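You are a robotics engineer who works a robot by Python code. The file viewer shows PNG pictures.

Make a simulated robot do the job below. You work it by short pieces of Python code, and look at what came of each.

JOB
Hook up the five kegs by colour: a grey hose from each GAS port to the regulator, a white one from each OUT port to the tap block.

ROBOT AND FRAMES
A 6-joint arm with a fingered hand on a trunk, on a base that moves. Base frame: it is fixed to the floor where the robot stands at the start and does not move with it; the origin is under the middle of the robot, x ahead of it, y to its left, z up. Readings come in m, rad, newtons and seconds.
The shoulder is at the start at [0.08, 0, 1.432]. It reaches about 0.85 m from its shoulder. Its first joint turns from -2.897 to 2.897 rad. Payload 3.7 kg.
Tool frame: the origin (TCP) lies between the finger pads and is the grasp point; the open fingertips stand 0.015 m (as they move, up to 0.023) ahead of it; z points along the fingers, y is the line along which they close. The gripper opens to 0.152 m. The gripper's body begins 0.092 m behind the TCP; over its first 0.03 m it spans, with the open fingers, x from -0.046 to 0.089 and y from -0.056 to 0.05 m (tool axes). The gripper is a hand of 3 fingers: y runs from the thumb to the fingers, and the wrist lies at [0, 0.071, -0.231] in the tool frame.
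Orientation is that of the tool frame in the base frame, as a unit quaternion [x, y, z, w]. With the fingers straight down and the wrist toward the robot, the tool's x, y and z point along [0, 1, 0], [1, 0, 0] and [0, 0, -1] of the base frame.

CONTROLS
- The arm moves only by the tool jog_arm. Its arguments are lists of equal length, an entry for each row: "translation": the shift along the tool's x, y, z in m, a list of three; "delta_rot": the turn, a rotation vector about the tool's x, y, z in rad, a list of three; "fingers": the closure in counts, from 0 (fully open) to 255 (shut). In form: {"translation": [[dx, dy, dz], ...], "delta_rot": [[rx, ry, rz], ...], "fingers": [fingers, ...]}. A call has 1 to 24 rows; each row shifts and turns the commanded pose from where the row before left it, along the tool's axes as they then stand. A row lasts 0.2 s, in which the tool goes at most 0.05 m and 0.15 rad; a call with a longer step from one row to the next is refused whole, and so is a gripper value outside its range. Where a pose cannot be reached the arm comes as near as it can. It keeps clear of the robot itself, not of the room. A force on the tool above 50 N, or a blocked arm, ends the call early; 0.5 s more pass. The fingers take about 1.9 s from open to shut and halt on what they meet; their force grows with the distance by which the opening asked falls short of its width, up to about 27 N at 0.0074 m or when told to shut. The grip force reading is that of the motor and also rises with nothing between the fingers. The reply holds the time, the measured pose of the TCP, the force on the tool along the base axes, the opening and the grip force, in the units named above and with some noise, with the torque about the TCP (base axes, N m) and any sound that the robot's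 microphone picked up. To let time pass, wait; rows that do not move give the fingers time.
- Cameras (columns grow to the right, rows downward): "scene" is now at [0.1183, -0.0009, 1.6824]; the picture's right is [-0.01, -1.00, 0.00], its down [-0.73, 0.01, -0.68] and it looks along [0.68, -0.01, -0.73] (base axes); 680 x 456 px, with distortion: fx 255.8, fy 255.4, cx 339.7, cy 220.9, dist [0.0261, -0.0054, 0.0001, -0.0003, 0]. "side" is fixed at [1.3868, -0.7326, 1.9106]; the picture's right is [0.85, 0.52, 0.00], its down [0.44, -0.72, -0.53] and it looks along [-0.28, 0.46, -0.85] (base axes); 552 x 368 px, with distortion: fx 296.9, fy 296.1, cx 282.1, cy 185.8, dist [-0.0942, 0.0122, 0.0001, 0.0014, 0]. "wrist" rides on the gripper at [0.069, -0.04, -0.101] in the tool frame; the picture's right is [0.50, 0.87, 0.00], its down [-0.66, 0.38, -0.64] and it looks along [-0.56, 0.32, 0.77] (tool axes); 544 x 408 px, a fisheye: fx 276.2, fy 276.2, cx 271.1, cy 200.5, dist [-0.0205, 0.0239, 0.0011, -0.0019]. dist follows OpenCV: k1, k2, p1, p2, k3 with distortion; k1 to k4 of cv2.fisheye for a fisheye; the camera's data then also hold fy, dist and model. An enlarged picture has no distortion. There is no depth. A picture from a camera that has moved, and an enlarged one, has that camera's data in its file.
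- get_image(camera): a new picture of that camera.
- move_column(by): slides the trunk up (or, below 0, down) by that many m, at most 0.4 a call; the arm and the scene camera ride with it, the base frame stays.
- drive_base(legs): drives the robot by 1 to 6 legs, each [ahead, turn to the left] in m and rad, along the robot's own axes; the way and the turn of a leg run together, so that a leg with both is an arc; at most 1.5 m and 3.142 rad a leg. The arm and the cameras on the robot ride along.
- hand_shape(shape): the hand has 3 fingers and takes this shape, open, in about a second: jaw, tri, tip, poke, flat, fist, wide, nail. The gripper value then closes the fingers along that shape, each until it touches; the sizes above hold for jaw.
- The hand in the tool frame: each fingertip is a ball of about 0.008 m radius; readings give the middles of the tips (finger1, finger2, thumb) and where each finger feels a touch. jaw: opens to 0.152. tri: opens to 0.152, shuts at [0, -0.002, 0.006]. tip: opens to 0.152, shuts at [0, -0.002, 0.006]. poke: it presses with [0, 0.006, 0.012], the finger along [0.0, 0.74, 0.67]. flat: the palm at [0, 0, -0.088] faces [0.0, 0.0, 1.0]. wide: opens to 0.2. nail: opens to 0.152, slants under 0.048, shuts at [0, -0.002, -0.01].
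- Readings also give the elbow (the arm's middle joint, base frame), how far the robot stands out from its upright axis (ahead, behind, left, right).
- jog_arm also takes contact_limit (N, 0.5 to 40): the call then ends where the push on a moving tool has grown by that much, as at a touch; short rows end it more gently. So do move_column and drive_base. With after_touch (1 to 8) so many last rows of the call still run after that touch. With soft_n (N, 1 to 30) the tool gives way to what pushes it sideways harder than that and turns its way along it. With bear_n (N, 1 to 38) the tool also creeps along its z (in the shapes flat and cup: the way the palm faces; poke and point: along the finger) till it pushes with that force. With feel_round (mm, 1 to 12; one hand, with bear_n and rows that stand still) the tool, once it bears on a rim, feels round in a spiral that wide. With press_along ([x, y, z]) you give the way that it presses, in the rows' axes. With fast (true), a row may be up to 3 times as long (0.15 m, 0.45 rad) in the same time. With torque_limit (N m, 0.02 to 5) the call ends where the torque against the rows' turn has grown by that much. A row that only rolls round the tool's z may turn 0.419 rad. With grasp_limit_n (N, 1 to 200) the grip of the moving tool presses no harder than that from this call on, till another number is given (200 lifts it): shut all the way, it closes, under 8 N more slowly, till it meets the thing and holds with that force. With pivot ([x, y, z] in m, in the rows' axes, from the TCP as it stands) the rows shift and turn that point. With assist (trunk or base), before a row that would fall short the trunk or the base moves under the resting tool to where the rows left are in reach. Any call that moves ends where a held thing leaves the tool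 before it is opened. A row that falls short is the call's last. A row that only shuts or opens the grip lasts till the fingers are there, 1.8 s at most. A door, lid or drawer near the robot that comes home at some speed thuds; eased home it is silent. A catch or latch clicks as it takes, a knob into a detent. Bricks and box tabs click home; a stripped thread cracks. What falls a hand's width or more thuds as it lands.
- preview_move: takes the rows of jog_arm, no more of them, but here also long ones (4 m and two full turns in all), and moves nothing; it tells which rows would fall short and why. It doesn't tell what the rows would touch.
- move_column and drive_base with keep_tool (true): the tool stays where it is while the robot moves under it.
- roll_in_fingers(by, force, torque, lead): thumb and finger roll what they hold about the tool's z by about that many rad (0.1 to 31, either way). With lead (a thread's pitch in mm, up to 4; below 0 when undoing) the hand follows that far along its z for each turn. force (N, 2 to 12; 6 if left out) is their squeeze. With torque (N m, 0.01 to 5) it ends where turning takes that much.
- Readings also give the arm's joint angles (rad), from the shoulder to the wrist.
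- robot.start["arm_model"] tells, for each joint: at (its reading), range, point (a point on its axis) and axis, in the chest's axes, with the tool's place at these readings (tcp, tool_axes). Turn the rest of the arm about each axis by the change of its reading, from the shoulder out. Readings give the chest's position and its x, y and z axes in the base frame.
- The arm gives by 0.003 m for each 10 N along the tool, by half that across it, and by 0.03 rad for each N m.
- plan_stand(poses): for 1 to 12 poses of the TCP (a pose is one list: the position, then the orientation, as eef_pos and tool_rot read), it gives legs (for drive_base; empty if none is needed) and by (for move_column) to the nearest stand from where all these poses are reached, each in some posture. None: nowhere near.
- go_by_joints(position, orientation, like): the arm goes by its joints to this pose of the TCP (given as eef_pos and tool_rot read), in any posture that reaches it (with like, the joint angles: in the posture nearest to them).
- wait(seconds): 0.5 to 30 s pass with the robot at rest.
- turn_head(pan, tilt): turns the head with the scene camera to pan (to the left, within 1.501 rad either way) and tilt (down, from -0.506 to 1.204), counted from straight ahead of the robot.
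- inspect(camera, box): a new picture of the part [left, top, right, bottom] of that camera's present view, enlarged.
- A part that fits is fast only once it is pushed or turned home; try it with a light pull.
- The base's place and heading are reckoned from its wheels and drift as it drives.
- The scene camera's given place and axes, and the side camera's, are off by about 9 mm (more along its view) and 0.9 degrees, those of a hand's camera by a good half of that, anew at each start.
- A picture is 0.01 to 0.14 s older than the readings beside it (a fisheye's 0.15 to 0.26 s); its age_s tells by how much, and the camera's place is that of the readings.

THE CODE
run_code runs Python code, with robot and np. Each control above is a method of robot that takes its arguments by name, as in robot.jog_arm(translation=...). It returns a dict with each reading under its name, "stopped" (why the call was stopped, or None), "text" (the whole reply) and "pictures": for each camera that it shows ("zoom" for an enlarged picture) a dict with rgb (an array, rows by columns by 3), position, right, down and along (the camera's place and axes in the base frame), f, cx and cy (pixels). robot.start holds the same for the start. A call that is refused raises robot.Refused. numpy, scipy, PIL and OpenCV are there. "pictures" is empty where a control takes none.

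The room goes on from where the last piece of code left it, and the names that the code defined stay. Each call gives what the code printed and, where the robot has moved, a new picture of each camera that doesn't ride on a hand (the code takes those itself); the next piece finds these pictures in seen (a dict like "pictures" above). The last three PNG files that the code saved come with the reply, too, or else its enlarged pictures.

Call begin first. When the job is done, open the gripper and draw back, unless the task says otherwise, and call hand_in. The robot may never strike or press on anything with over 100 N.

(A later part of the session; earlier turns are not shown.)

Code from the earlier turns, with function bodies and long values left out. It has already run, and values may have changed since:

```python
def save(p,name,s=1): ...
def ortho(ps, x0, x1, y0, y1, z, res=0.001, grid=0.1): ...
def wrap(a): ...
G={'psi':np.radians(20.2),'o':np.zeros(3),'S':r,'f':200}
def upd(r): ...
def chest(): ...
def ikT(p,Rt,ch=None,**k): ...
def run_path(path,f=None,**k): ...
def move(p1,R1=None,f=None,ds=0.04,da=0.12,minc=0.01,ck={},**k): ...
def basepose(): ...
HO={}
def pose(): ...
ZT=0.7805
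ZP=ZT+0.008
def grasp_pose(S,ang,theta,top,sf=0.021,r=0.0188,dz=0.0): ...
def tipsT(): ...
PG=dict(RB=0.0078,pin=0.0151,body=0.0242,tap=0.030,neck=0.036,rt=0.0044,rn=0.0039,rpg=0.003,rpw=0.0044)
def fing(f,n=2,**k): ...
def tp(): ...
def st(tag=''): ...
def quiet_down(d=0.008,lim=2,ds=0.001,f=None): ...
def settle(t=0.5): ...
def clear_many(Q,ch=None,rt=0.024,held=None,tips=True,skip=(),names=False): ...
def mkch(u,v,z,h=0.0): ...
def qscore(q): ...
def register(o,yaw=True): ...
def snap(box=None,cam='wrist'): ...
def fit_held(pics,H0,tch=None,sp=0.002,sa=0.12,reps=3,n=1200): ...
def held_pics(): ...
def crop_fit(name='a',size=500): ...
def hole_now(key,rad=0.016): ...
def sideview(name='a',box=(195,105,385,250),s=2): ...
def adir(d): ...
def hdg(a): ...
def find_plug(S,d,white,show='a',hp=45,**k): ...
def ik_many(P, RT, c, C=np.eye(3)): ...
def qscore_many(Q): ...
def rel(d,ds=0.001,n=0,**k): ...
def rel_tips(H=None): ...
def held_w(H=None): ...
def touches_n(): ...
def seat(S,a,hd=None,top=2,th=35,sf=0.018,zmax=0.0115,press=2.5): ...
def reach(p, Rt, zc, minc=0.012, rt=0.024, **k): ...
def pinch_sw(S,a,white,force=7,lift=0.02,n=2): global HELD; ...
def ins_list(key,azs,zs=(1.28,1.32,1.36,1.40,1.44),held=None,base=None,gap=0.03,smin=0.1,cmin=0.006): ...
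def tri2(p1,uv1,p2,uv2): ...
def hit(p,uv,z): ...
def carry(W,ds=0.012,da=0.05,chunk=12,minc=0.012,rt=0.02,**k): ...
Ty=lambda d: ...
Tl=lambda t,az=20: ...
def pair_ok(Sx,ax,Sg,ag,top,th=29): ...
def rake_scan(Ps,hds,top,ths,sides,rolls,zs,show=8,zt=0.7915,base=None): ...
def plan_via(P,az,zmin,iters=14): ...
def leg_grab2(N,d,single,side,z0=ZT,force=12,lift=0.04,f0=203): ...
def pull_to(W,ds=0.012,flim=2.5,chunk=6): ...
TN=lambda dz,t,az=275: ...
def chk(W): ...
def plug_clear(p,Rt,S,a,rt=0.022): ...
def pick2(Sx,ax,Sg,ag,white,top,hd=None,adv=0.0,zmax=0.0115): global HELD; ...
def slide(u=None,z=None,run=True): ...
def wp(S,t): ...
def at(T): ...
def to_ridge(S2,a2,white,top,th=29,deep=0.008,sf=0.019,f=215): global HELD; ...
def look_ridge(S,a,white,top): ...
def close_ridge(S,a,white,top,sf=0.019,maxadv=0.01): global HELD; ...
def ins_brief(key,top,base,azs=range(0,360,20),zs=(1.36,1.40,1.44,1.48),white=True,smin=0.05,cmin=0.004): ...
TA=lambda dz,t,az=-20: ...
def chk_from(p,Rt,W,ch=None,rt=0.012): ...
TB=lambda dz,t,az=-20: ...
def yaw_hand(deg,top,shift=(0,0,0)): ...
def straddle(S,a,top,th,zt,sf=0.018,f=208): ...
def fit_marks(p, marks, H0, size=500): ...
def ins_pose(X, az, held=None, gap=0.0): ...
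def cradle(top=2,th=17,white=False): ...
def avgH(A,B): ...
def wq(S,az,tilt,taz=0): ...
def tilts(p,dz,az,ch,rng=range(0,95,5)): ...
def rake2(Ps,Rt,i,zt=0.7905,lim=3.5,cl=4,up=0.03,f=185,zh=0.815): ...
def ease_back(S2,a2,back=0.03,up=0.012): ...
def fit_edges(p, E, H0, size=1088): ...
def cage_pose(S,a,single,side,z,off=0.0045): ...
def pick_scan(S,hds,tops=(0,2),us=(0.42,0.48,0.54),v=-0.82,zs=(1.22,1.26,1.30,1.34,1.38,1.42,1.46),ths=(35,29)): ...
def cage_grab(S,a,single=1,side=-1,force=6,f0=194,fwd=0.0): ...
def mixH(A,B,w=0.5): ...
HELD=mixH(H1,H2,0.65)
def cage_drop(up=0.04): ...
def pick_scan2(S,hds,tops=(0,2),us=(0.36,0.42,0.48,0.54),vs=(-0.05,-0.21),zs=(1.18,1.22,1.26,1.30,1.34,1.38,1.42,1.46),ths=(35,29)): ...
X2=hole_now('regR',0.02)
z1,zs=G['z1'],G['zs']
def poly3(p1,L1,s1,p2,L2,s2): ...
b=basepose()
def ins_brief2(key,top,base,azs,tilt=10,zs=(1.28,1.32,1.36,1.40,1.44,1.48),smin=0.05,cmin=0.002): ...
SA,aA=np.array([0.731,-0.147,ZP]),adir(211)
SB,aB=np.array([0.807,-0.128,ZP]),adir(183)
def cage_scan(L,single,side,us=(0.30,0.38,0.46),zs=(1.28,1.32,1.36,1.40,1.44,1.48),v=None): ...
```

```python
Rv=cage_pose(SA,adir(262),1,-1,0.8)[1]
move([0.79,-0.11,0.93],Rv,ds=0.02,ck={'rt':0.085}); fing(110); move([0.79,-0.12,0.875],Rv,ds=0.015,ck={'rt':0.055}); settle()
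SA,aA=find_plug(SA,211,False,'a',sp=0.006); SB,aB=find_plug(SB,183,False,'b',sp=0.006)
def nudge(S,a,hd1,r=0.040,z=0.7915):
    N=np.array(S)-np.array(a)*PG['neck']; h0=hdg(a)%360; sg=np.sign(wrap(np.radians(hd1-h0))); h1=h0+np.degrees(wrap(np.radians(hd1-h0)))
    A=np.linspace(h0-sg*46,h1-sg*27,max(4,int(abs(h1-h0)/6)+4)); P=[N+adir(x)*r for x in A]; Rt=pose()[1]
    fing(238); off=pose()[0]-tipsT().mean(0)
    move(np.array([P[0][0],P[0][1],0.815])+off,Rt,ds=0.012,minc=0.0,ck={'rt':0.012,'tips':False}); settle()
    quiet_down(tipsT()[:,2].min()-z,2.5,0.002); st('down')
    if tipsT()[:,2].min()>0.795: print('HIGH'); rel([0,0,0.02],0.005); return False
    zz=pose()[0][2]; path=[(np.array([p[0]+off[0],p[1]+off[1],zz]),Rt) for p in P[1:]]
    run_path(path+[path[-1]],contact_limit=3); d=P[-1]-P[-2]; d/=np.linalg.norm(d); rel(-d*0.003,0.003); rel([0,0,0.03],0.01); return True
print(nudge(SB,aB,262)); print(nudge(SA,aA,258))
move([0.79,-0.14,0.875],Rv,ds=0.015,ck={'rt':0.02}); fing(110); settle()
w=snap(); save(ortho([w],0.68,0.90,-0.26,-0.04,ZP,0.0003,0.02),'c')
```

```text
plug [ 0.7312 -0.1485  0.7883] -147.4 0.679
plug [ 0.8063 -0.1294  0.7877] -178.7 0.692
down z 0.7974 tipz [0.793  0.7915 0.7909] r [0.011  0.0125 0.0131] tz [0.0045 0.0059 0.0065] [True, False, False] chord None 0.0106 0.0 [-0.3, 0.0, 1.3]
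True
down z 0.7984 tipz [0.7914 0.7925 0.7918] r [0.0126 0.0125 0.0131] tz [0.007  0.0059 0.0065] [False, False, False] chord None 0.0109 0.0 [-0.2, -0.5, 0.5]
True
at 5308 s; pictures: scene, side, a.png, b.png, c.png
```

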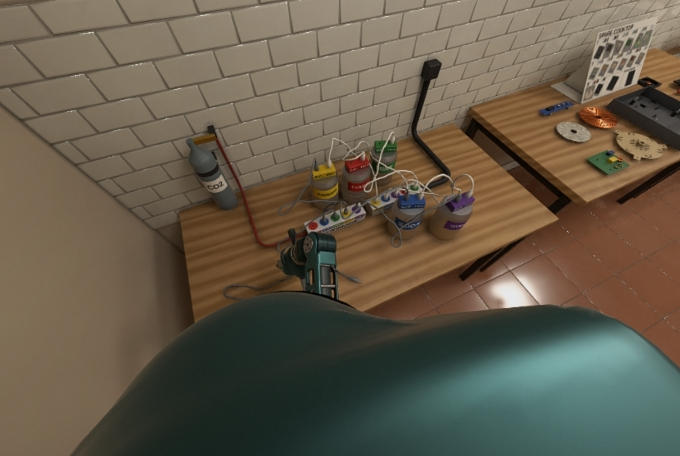

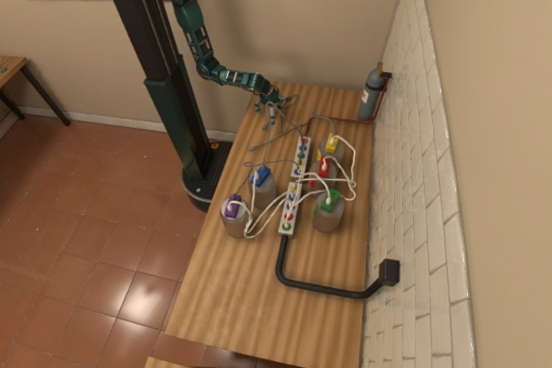

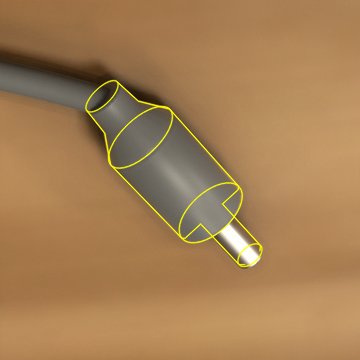

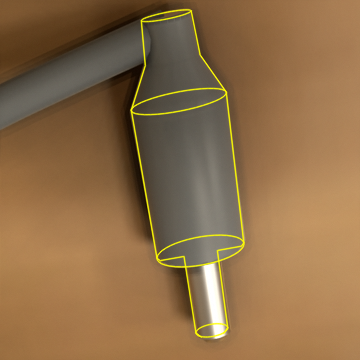

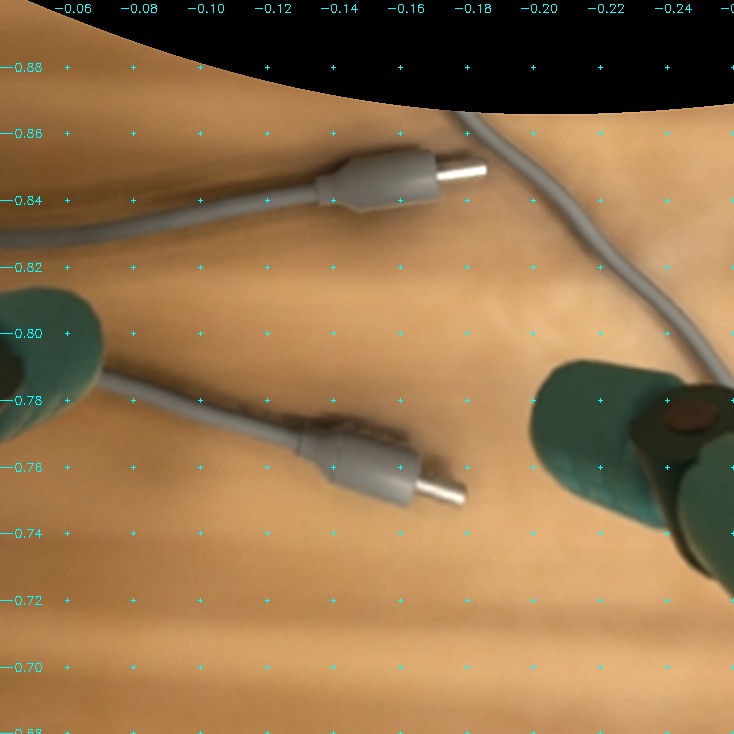

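```python
SA,aA=find_plug((0.755,-0.164),251,False,'a',sp=0.003); SB,aB=find_plug((0.847,-0.171),276,False,'b',sp=0.003)
def pair_scan(S,hd,Sg,ag,us,zs,v=None,top=0,n=4):
    v=basepose()[1] if v is None else v; res=[]
    PP=[grasp_pose(S,np.radians(hd),np.radians(35),top,dz=d) for d in (0,0.06)]+[grasp_pose(Sg,np.radians(hdg(ag)),np.radians(th),top,dz=d) for th,d in ((29,0.0076),(36,0.03))]
    for u in us:
        for z in zs:
            Q=ik_many(np.array([x[0] for x in PP]),np.array([x[1] for x in PP]),np.array([u,v,z])); s=qscore_many(Q).min()
            if not s>0.02 or Q[:,1].min()<-0.32 or np.ptp(Q[:,5])>2.5: continue
            cl=clear_many(Q,mkch(u,v,z),rt=0.02,tips=False,names=True,skip=('table',)); res.append((round(float(s),2),u,z,cl[:3],Q[:,5].round(1).tolist(),Q[0].round(2).tolist()))
    for x in sorted(res,reverse=True)[:n]: print(x)
pair_scan(SB,274,SA,aA,(0.24,0.28,0.32,0.36,0.40),(1.10,1.14,1.18,1.22,1.26),n=8)
print(G['S'].get('trunk travel left (down, up)'),chest()[0])
```

```text
plug [ 0.7565 -0.1643  0.7895] -108.6 0.712
plug [ 0.8476 -0.171   0.7883] -81.4 0.737
(0.22, 0.24, 1.14, (0.0681, 'red', 'tk1'), [2.4, 2.3, 2.7, 2.6], [-0.22, 0.58, 1.47, -0.55, -1.46, 2.37])
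(0.21, 0.28, 1.18, (0.0681, 'red', 'tk1'), [2.4, 2.3, 2.7, 2.6], [-0.24, 0.43, 1.57, -0.57, -1.43, 2.4])
(0.17, 0.32, 1.18, (0.0681, 'red', 'tk1'), [2.4, 2.3, 2.7, 2.6], [-0.27, 0.32, 1.75, -0.58, -1.5, 2.39])
(0.17, 0.24, 1.18, (0.0681, 'red', 'tk1'), [2.4, 2.3, 2.8, 2.7], [-0.22, 0.54, 1.37, -0.56, -1.35, 2.43])
(0.16, 0.4, 1.22, (0.0681, 'red', 'tk1'), [2.5, 2.3, 2.8, 2.7], [-0.33, 0.07, 1.94, -0.61, -1.49, 2.47])
(0.16, 0.36, 1.22, (0.0681, 'red', 'tk1'), [2.5, 2.3, 2.8, 2.7], [-0.3, 0.18, 1.8, -0.6, -1.44, 2.46])
(0.15, 0.32, 1.22, (0.0681, 'red', 'tk1'), [2.5, 2.3, 2.8, 2.7], [-0.27, 0.28, 1.64, -0.59, -1.38, 2.46])
(0.14, 0.28, 1.14, (0.0681, 'red', 'tk1'), [2.3, 2.2, 2.6, 2.6], [-0.24, 0.47, 1.66, -0.56, -1.54, 2.33])
[-0.784, 0.056] [ 0.38188575 -0.08877804  1.4242    ]
at 5308 s; pictures: a.png, b.png
```

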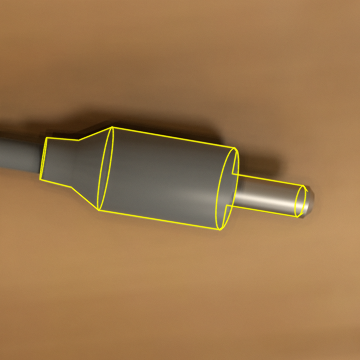

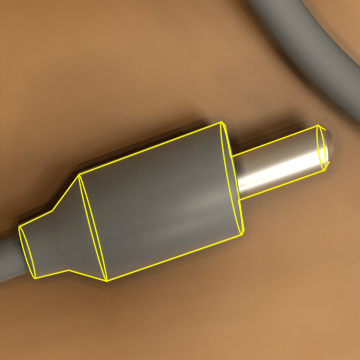

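```python
fing(200); rel([0,0.03,0.03],0.015); slide(u=0.28)
top=0; G['top']=0; hd=275
p,Rt=grasp_pose(SB,np.radians(hd),np.radians(35),top,dz=0.06)
reach(p,Rt,1.17)
fing(110); settle()
SB,aB=find_plug(SB,hdg(aB),False,'a',sp=0.003)
SA,aA=find_plug(SA,hdg(aA),False,'b',sp=0.003)
save(snap([100,0,544,408]),'c',1.4)
pair_ok(SB,adir(hd),SA,aA,0)
```

```text
slide (0.1482, 'table', 'tm', 0) [ 0.22  0.29  1.52  0.61 -1.47  2.08]
slid z 0.9043 tipz [0.8981 0.898  0.8978] r [0.0246 0.0246 0.0244] tz [0.0062 0.0063 0.0065] [False, False, False] chord None 0.0316 0.1 [0.1, 1.3, 0.1]
[ 0.278 -0.091  0.022] [ 0.281 -0.09   1.423] [-0.0019 -0.0012 -0.0004]
posture [[-0.22, 0.5, 1.74, -0.55, -1.62, 2.27]]
plug [ 0.847  -0.172   0.7879] -81.3 0.713
plug [ 0.7588 -0.1653  0.7895] -104.6 0.472
pair 0.27 (0.0701, 'red', 'tk1', 0) [-0.22  0.42  1.63 -0.55 -1.46  2.37] [-0.32  0.39  1.63 -0.84 -1.7   2.63]
at 5323 s; pictures: scene, side, a.png, b.png, c.png
```

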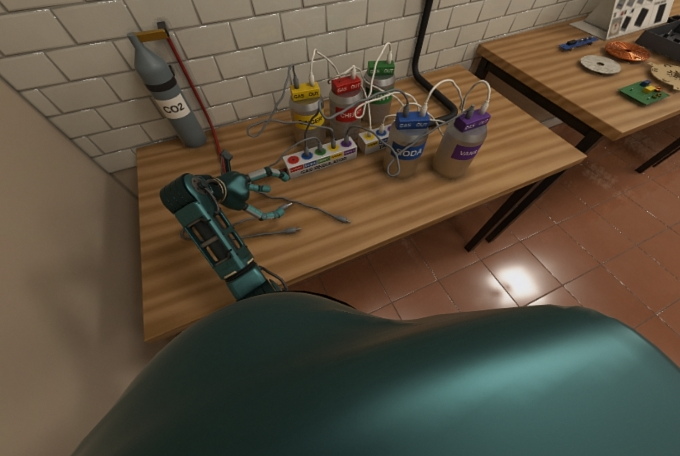

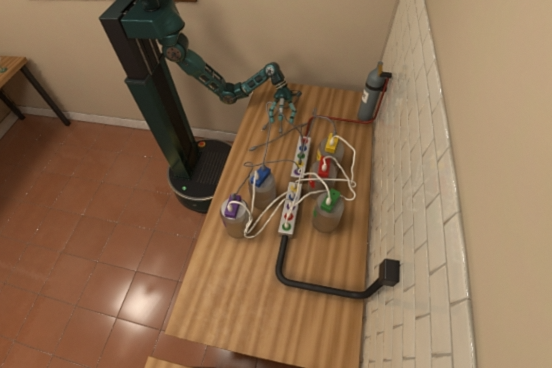

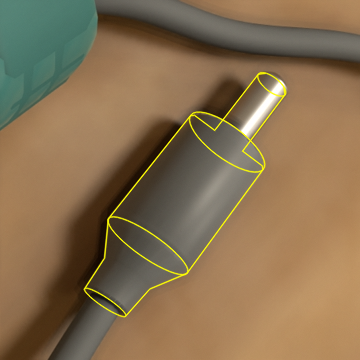

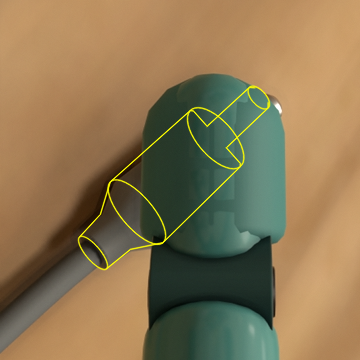

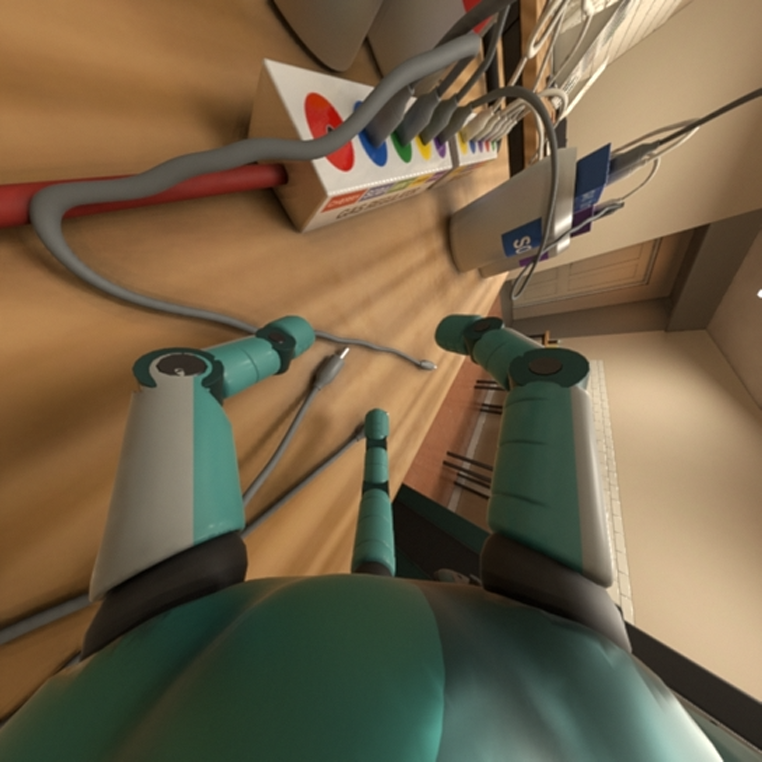

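```python
fing(165); settle()
SA,aA=find_plug((0.7565,-0.165),251.5,False,'b',sp=0.002)
ok=seat(SB,aB,277,0)
if ok:
    pinch_sw(SB,aB,False,force=6,lift=0.021,n=1)
save(snap([100,0,444,344]),'c')
```

```text
plug [ 0.746  -0.1645  0.7875] -123.0 0.344
208 z 0.802 tipz [0.8172 0.7892 0.7898] r [0.0223 0.0226 0.0214] tz [0.0054 0.0061 0.0064] [False, False, True] chord None 0.0283 0.1 [-0.3, -0.4, 1.4]
219 z 0.7993 tipz [0.8098 0.788  0.7892] r [0.0165 0.0178 0.0182] tz [0.0054 0.0063 0.0051] [False, True, True] chord 26.8 0.021 0.7 [0.8, 0.1, 2.3]
pinched z 0.7983 tipz [0.8038 0.7895 0.7888] r [0.0083 0.0152 0.0158] tz [0.0022 0.0053 0.005 ] [False, True, True] chord 17.4 0.0184 6.4 [1.3, 1.1, 3.1]
lifted z 0.8177 tipz [0.8249 0.8087 0.8076] r [0.0112 0.0156 0.0169] tz [0.0035 0.0047 0.0051] [False, True, True] chord 14.0 0.0191 3.0 [-0.4, -0.7, 0.2]
held [ 0.5 -1.3 20.1] [0.525 0.231 0.819] th 35.0 score 0.557 off []
tips (behind shoulder, left, up) mm [[7.1, -0.1, 18.9], [17.8, -13.8, 3.2], [16.3, 14.1, 0.9]]
at 5340 s; pictures: scene, side, b.png, a.png, c.png
```

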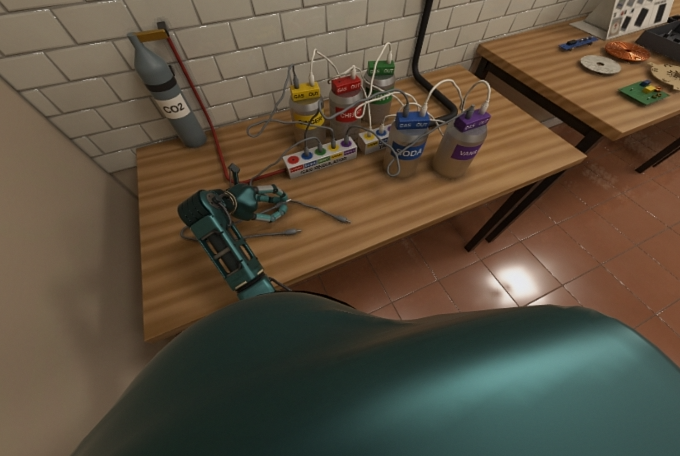

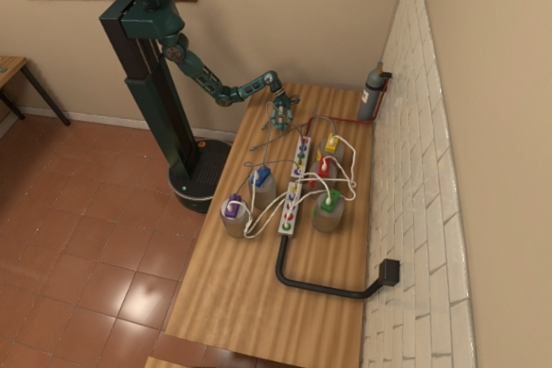

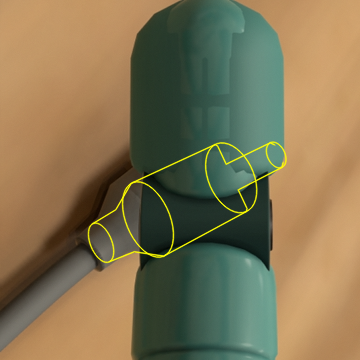

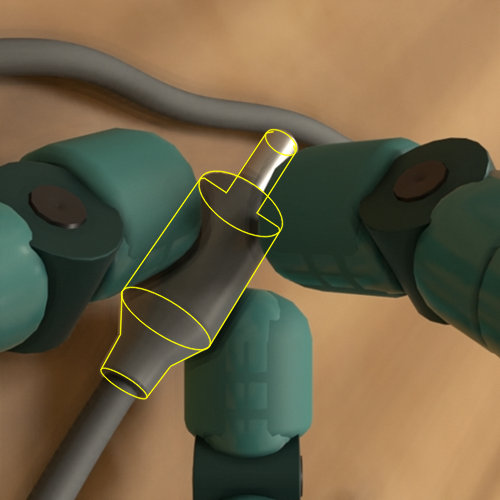

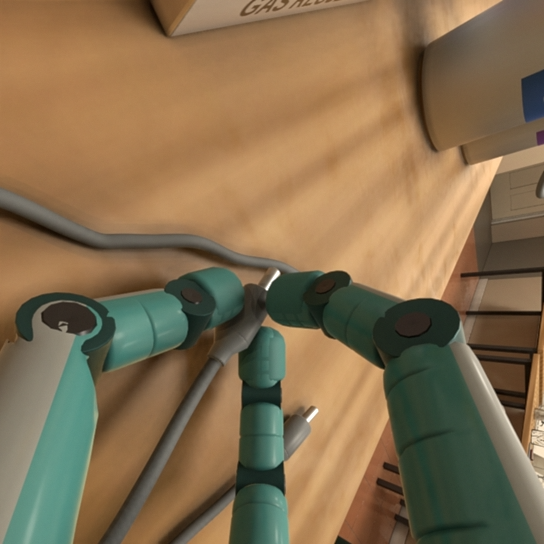

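```python
SA,aA=np.array([0.756,-0.1653,ZP]),adir(251.4)
ease_back(SA,aA)
S2,a2=find_plug(SA,251.4,False,'b',sp=0.0015)
H=fit_held(held_pics()[:1],HELD,tp(),sa=0.1); rel_tips(H); crop_fit('a')
```

```text
eased z 0.8282 tipz [0.8354 0.8192 0.8181] r [0.0112 0.0156 0.0169] tz [0.0035 0.0047 0.0051] [False, True, True] chord 13.8 0.0191 3.2 [0.1, 0.6, -0.5]
plug [ 0.7514 -0.1617  0.7895] -103.3 0.485
held [ 0.3 -1.5 20.3] [0.538 0.217 0.815] th 35.4 score 0.587 off []
tips (behind shoulder, left, up) mm [[7.1, 0.2, 19.3], [18.1, -13.5, 3.8], [16.1, 14.4, 1.2]]
at 5343 s; pictures: scene, side, b.png, a.png
```

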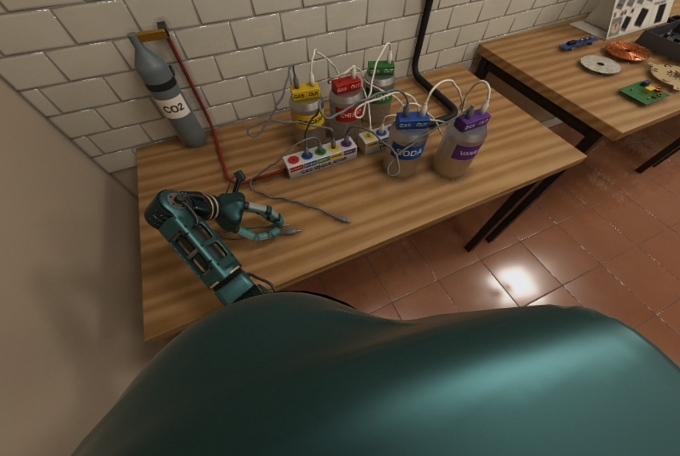

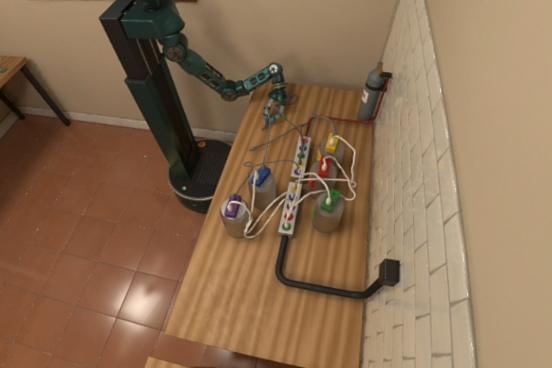

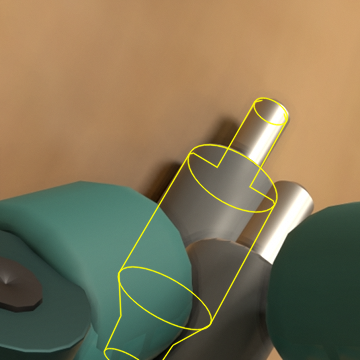

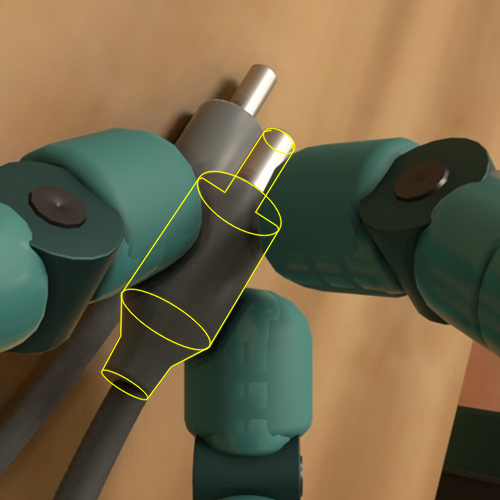

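```python
HELD=H; SA,aA=np.array([0.7512,-0.162,ZP]),adir(254.5)
Sx,ax=to_ridge(SA,aA,False,0)
save(np.hstack([G['pic_over']['rgb'],G['pic_low']['rgb']]),'b')
```

```text
over twin z 0.8171 tipz [0.8243 0.8081 0.807 ] r [0.0112 0.0156 0.0169] tz [0.0035 0.0047 0.0051] [False, True, True] chord 14.9 0.0191 2.3 [1.0, 0.6, -0.9]
low z 0.8069 tipz [0.8206 0.7961 0.795 ] r [0.0192 0.0198 0.0198] tz [0.0063 0.0056 0.0057] [False, False, False] chord None 0.0238 0.0 [-0.5, 1.0, -0.4]
on ridge [ 0.7525 -0.1603  0.8029] -106.7 pitch 1.8 0.65 lower tips behind 17.8
at 5347 s; pictures: scene, side, a.png, b.png
```

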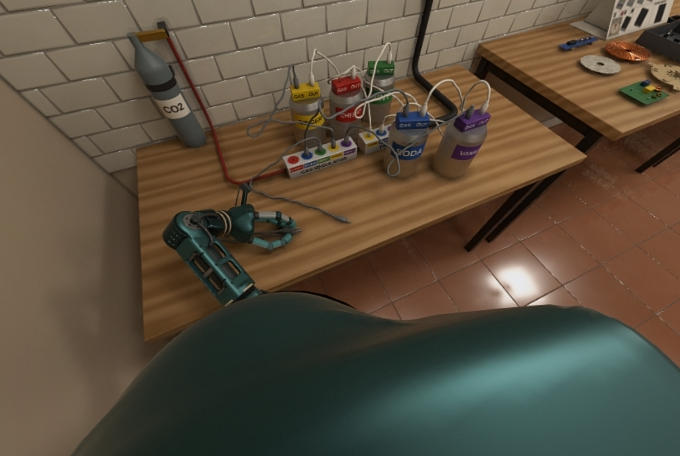

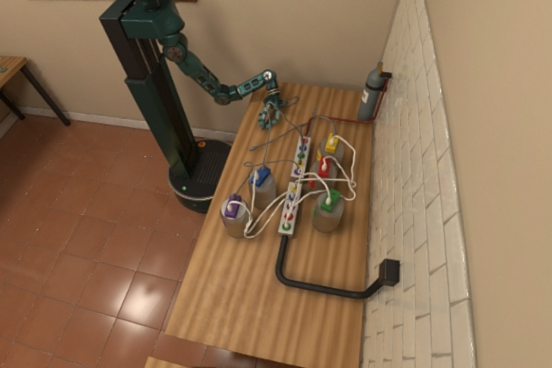

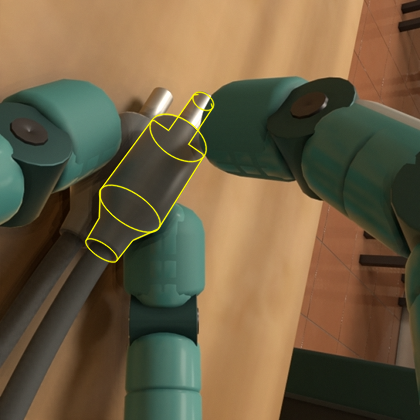

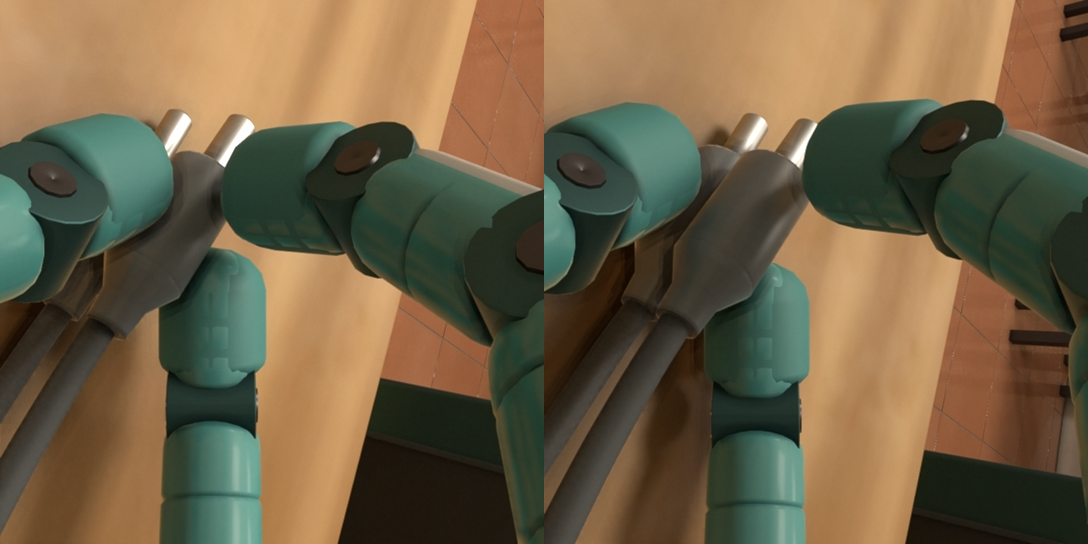

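```python
rel([0,0,0.001],0.001,n=1)
close_ridge(Sx,ax,False,0,sf=0.0175)
T=tipsT(); 
if touches_n()==3:
    fing(255,5,grasp_limit_n=200); st()
    H=fit_held(held_pics()[:1],HELD,tp(),sa=0.15); rel_tips(H); HELD=H; crop_fit('a')
save(snap([100,0,444,344]),'c')
```

```text
10 N z 0.8081 tipz [0.8154 0.798  0.799 ] r [0.0117 0.0162 0.014 ] tz [0.006  0.0062 0.0058] [True, True, True] chord 14.4 0.0113 7.9 [0.4, -1.4, 1.1]
up z 0.8201 tipz [0.828 0.81  0.811] r [0.0119 0.0162 0.014 ] tz [0.0052 0.0062 0.0058] [True, True, True] chord 15.0 0.012 9.7 [0.0, 0.7, -0.1]
held [ 1.9  2.2 18.3] [0.385 0.234 0.893] th 26.8 score 0.556 off []
tips (behind shoulder, left, up) mm [[7.6, 0.7, 14.1], [15.6, -13.2, -4.4], [15.7, 12.8, -3.1]]
 z 0.8198 tipz [0.8261 0.8105 0.8109] r [0.0098 0.0152 0.013 ] tz [0.0047 0.0063 0.0065] [True, True, True] chord 14.2 0.0119 18.4 [-0.2, -0.3, -0.5]
held [ 0.9  1.2 18.1] [0.347 0.202 0.916] th 23.7 score 0.544 off []
tips (behind shoulder, left, up) mm [[8.9, 0.2, 13.1], [14.3, -12.7, -3.2], [13.8, 11.9, -2.5]]
at 5352 s; pictures: scene, side, b.png, a.png, c.png
```

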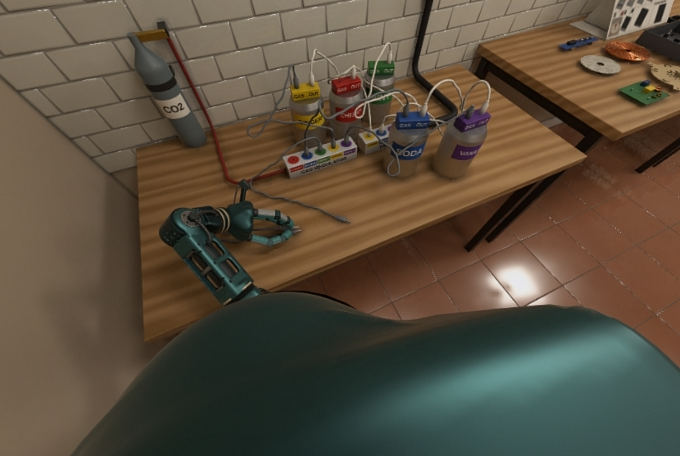

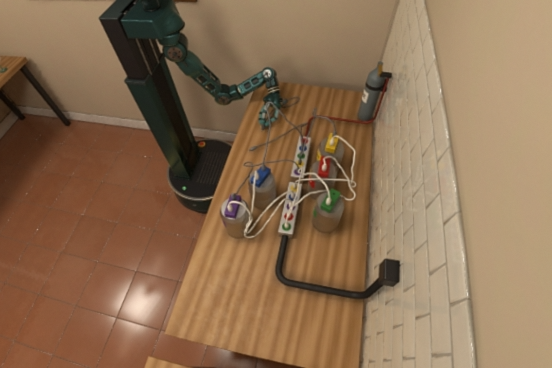

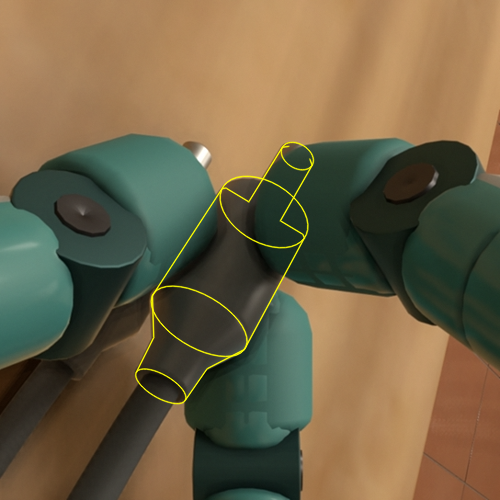

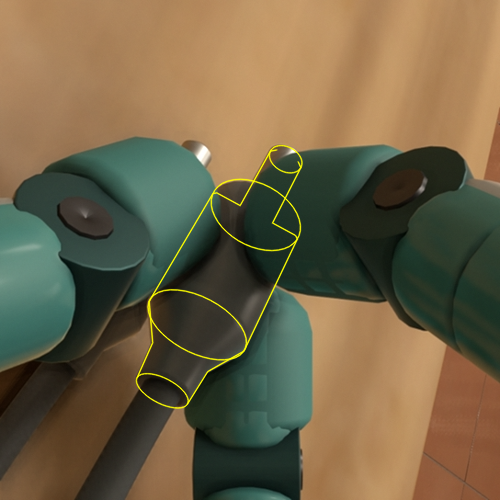

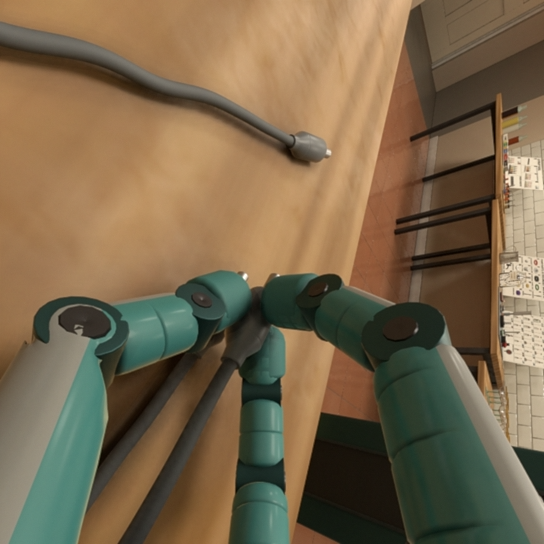

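```python
rel([0,0,0.02],0.005); upd(robot.wait(seconds=6)); st('wait')
H=fit_held(held_pics()[:1],HELD,tp(),sa=0.12); rel_tips(H); HELD=H; crop_fit('a'); print(tp())
key='regR'; G['target']=key
ins_list(key,(228,236,244,252),zs=(1.36,1.40,1.44),base=(0.44,basepose()[1]),smin=0.05,cmin=0.0)
```

```text
wait z 0.84 tipz [0.8463 0.8306 0.8316] r [0.0098 0.0152 0.013 ] tz [0.0047 0.0063 0.0048] [True, True, True] chord 14.1 0.012 23.4 [0.7, 0.0, 0.2]
held [ 0.3  1.5 19. ] [0.362 0.189 0.913] th 24.1 score 0.542 off []
tips (behind shoulder, left, up) mm [[9.4, 1.0, 13.9], [15.2, -11.9, -2.3], [16.0, 12.5, -1.4]]
[[0.0036, 0.0021, 0.0069], [-0.011, 0.0036, 0.006], [-0.0032, -0.0081, 0.0049]]
228 (0.35, 1.44, (0.0214, 'blocks', 'f1m'), [0.58, 0.29, 1.17, 0.8, -0.81, 2.54])
228 (0.23, 1.4, (0.0214, 'blocks', 'f1m'), [0.58, 0.27, 1.36, 0.7, -0.93, 2.69])
236 (0.43, 1.44, (0.0173, 'plugregB', 'f1m'), [0.6, 0.36, 1.07, 0.89, -0.91, 2.36])
236 (0.39, 1.4, (0.0173, 'plugregB', 'f1m'), [0.6, 0.33, 1.27, 0.81, -1.02, 2.52])
244 (0.5, 1.4, (0.0113, 'plugregB', 'f1m'), [0.62, 0.4, 1.16, 0.88, -1.11, 2.37])
244 (0.42, 1.36, (0.0113, 'plugregB', 'f1m'), [0.62, 0.39, 1.33, 0.83, -1.22, 2.5])
252 (0.54, 1.36, (0.0049, 'kegY', 'cam'), [0.62, 0.46, 1.22, 0.89, -1.3, 2.36])
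252 (0.41, 1.4, (0.0049, 'kegY', 'cam'), [0.62, 0.47, 1.03, 0.93, -1.2, 2.23])
at 5359 s; pictures: scene, side, a.png
```

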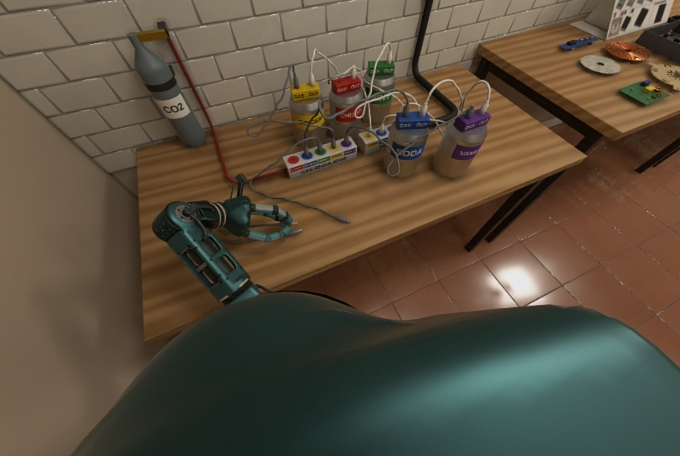

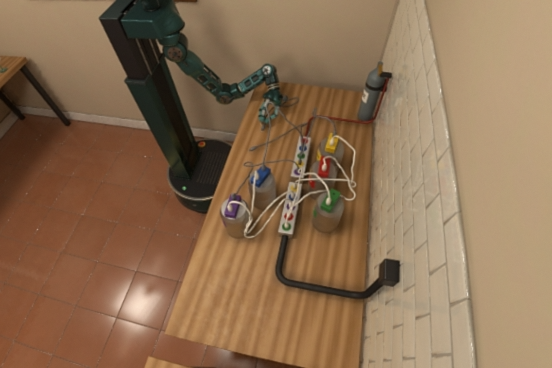

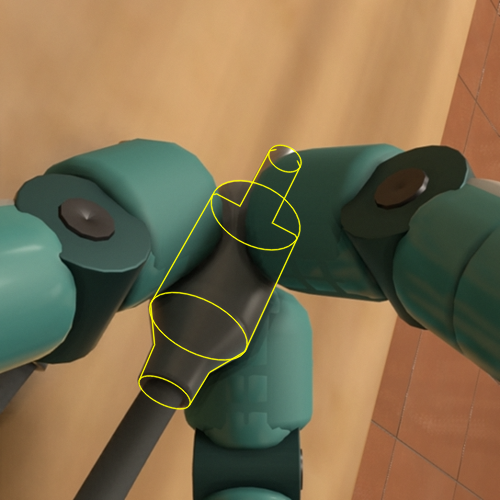

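```python
az=236; X=HO[key]
G['R0']=pose()[1]; G['R1']=ins_pose(X,np.radians(az),gap=0.04)[1]
S0,a0=held_w()
ok=carry([wp((0.79,-0.13,0.88),0.25)])
slide(z=1.30)
ok=carry([wp((0.84,-0.11,0.92),0.65)])
slide(z=1.42,u=0.42)
ok=carry([wp((0.90,-0.12,0.94),1.0)])
H=fit_held(held_pics()[:1],HELD,tp(),sa=0.15); rel_tips(H); crop_fit('a')
save(snap(),'c',1.3); sideview('b',(215,50,365,180),1.8)
```

```text
8 (0.0467, 'table', 'ttip', 0) ([[-0.27, 0.54, 1.8, -0.7, -1.89, 2.58], [-0.23, 0.62, 1.82, -0.61, -1.95, 2.63]], 'q2min', np.float64(0.44))
carried z 0.8953 tipz [0.8979 0.8852 0.8877] r [0.0098 0.0152 0.013 ] tz [0.0047 0.0063 0.0048] [True, True, True] chord 14.2 0.0121 25.5 [-0.2, -0.5, -0.7]
slide (0.086, 'table', 'upper', 0) [-0.24  0.42  1.62 -0.56 -1.61  2.86]
slid z 0.8946 tipz [0.8973 0.8845 0.887 ] r [0.0098 0.0152 0.013 ] tz [0.0047 0.0063 0.0048] [True, True, True] chord 14.5 0.0123 27.0 [-0.1, 0.1, 0.0]
[ 0.278 -0.091  0.022] [ 0.281 -0.09   1.299] [-0.0003 -0.001  -0.0007]
13 ('limit', 11, array([-0.  ,  0.5 ,  1.81, -0.1 , -1.63,  3.02])) None
Traceback (most recent call last):
  File "code695", line 6, in <module>
    ok=carry([wp((0.84,-0.11,0.92),0.65)])
  File "code350", line 5, in carry
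    if qs is None or wv[0]<minc or min(q[1] for q in qs)<min(-0.32,qnow()[1]-0.005): raise Exception('carry path bad')
                                                                                     ^^^^^^^^^^^^^^^^^^^^^^^^^^^^^^^^^
Exception: carry path bad
at 5365 s; pictures: scene, side
```

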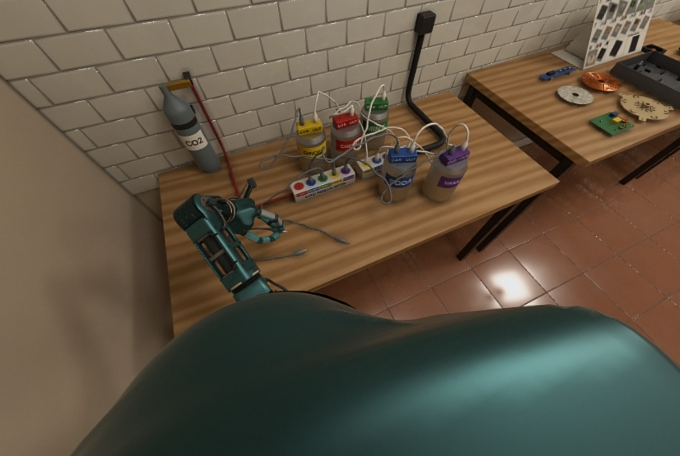

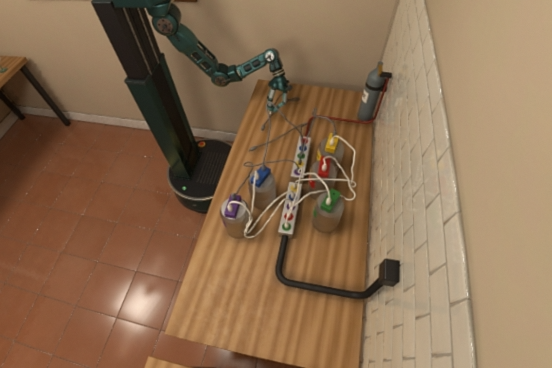

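```python
G['R0']=pose()[1]; G['R1']=ins_pose(X,np.radians(266),gap=0.04)[1]
ok=carry([wp((0.84,-0.12,0.91),0.45)])
slide(z=1.42,u=0.42)
ok=carry([wp((0.90,-0.12,0.94),1.0)])
H=fit_held(held_pics()[:1],HELD,tp(),sa=0.15); rel_tips(H); crop_fit('a')
save(snap(),'c',1.3); sideview('b',(215,50,365,180),1.8)
```

```text
11 (0.098, 'table', 'f2tip', 0) ([[-0.09, 0.48, 1.72, -0.24, -1.65, 2.8], [0.03, 0.54, 1.72, 0.05, -1.66, 2.79]], 'q2min', np.float64(0.43))
carried z 0.9298 tipz [0.9265 0.9229 0.9234] r [0.0086 0.0147 0.013 ] tz [0.005  0.006  0.0048] [True, True, True] chord 13.1 0.0117 26.3 [0.9, -0.6, -0.5]
slide (0.1669, 'red', 'tm', 0) [ 0.05  0.01  2.02  0.05 -1.44  2.78]
slid z 0.9278 tipz [0.9246 0.9208 0.9214] r [0.0086 0.0146 0.013 ] tz [0.005  0.006  0.0048] [True, True, True] chord 14.4 0.0116 27.1 [0.8, -0.7, -0.7]
[ 0.424 -0.087  0.023] [ 0.424 -0.088  1.42 ] [-0.0003  0.0001 -0.002 ]
13 (0.133, 'blocks', 'f1tip', 12) ([[0.32, 0.11, 1.92, 0.53, -1.48, 2.62], [0.48, 0.23, 1.7, 0.88, -1.52, 2.51]], 'q2min', np.float64(0.02))
carried z 0.958 tipz [0.9499 0.9558 0.9562] r [0.0086 0.0146 0.013 ] tz [0.005  0.006  0.0048] [True, True, True] chord 15.3 0.0122 26.9 [0.4, 0.4, 0.4]
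held [-0.5  0.2 18.8] [0.291 0.161 0.943] th 19.4 score 0.509 off []
tips (behind shoulder, left, up) mm [[10.1, 0.6, 13.1], [14.5, -12.1, -2.2], [15.3, 11.6, -1.5]]
at 5385 s; pictures: scene, side, a.png, c.png, b.png
```

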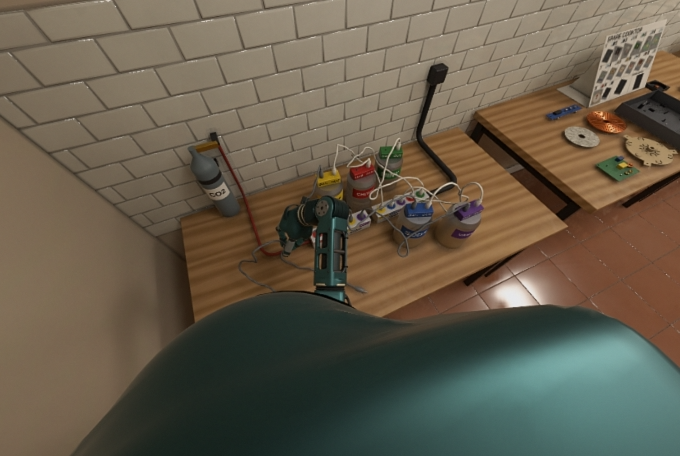

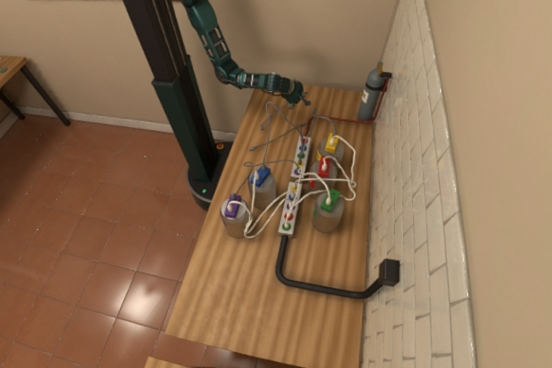

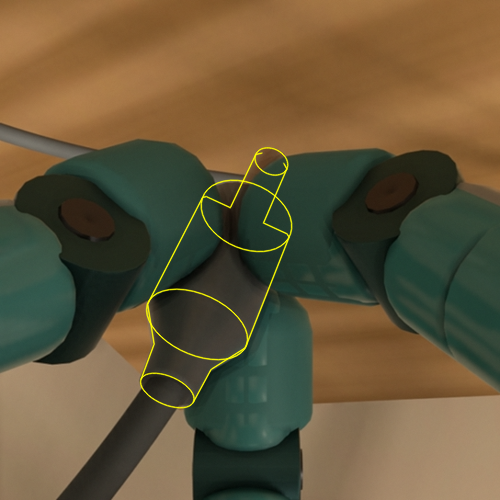

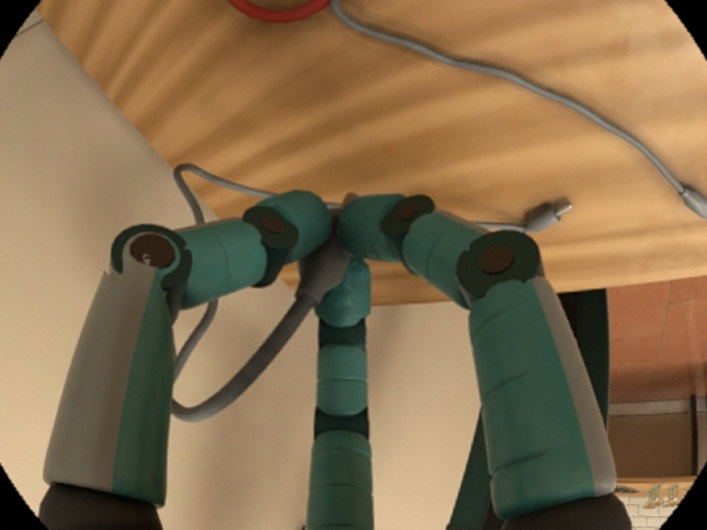

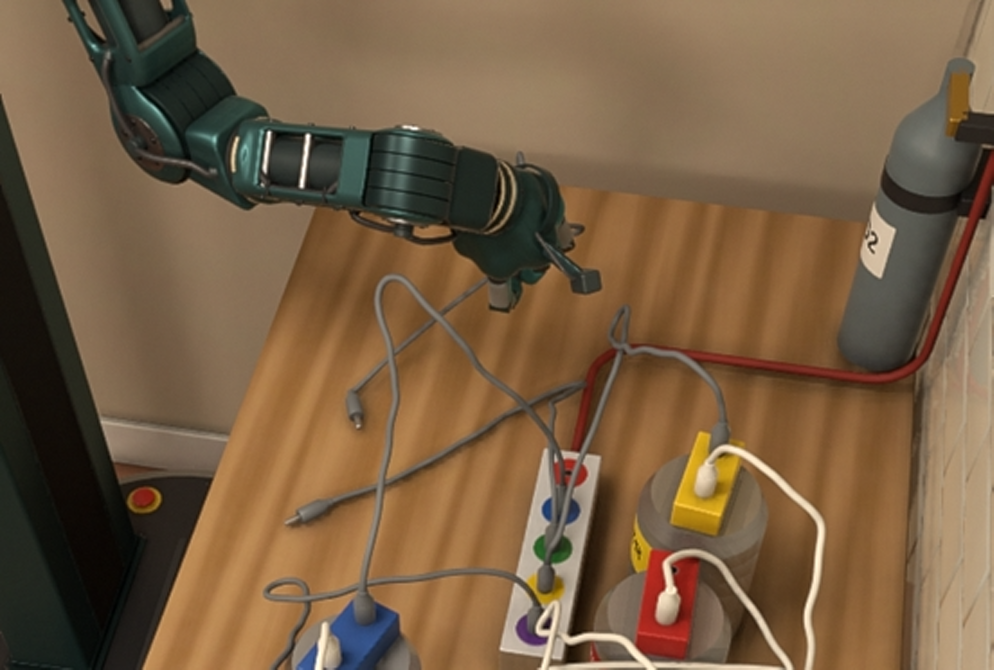

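```python
HELD=H; az=238
W=[wq((0.945,-0.16,0.95),252,0,0)] if False else []
Rk=lambda a_: ins_pose(X,np.radians(a_))[1]
wS=lambda S,a_: (np.array(S)-Rk(a_)@HELD['S'],Rk(a_))
ok=carry([wS((0.94,-0.155,0.945),252),wS((0.968,-0.21,0.935),242)],ds=0.008,minc=0.004,chunk=8)
A=snap((250,70,360,180),'side')['rgb']
if ok: ok=carry([wS((0.977,-0.24,0.915),az)],ds=0.006,minc=0.004)
X2=hole_now(key); save(G['hz'],'a')
save(np.hstack([A,snap((250,70,360,180),'side')['rgb']]),'b',1.4); save(snap(),'c',1.3)
```

```text
15 (0.0833, 'plugregB', 'f1tip', 14) ([[0.47, 0.28, 1.67, 0.69, -1.35, 2.67], [0.53, 0.35, 1.53, 0.65, -1.24, 2.7]], 'q2min', np.float64(0.24))
carried z 0.9521 tipz [0.9459 0.9493 0.9484] r [0.0068 0.0151 0.013 ] tz [0.0041 0.0056 0.0061] [True, True, True] chord 14.5 0.0116 18.8 [-0.3, 0.5, 0.1]
7 (0.0506, 'plugregB', 'f1tip', 6) ([[0.56, 0.37, 1.45, 0.65, -1.18, 2.68], [0.57, 0.39, 1.39, 0.66, -1.14, 2.66]], 'q2min', np.float64(0.35))
carried z 0.9335 tipz [0.928  0.9305 0.9303] r [0.006  0.0151 0.0148] tz [0.0037 0.0056 0.006 ] [True, True, True] chord 14.5 0.0116 18.8 [0.0, -0.7, -0.1]
hole regR [ 1.5 -2.9] r 3.73
at 5397 s; pictures: scene, side, a.png, b.png, c.png
```

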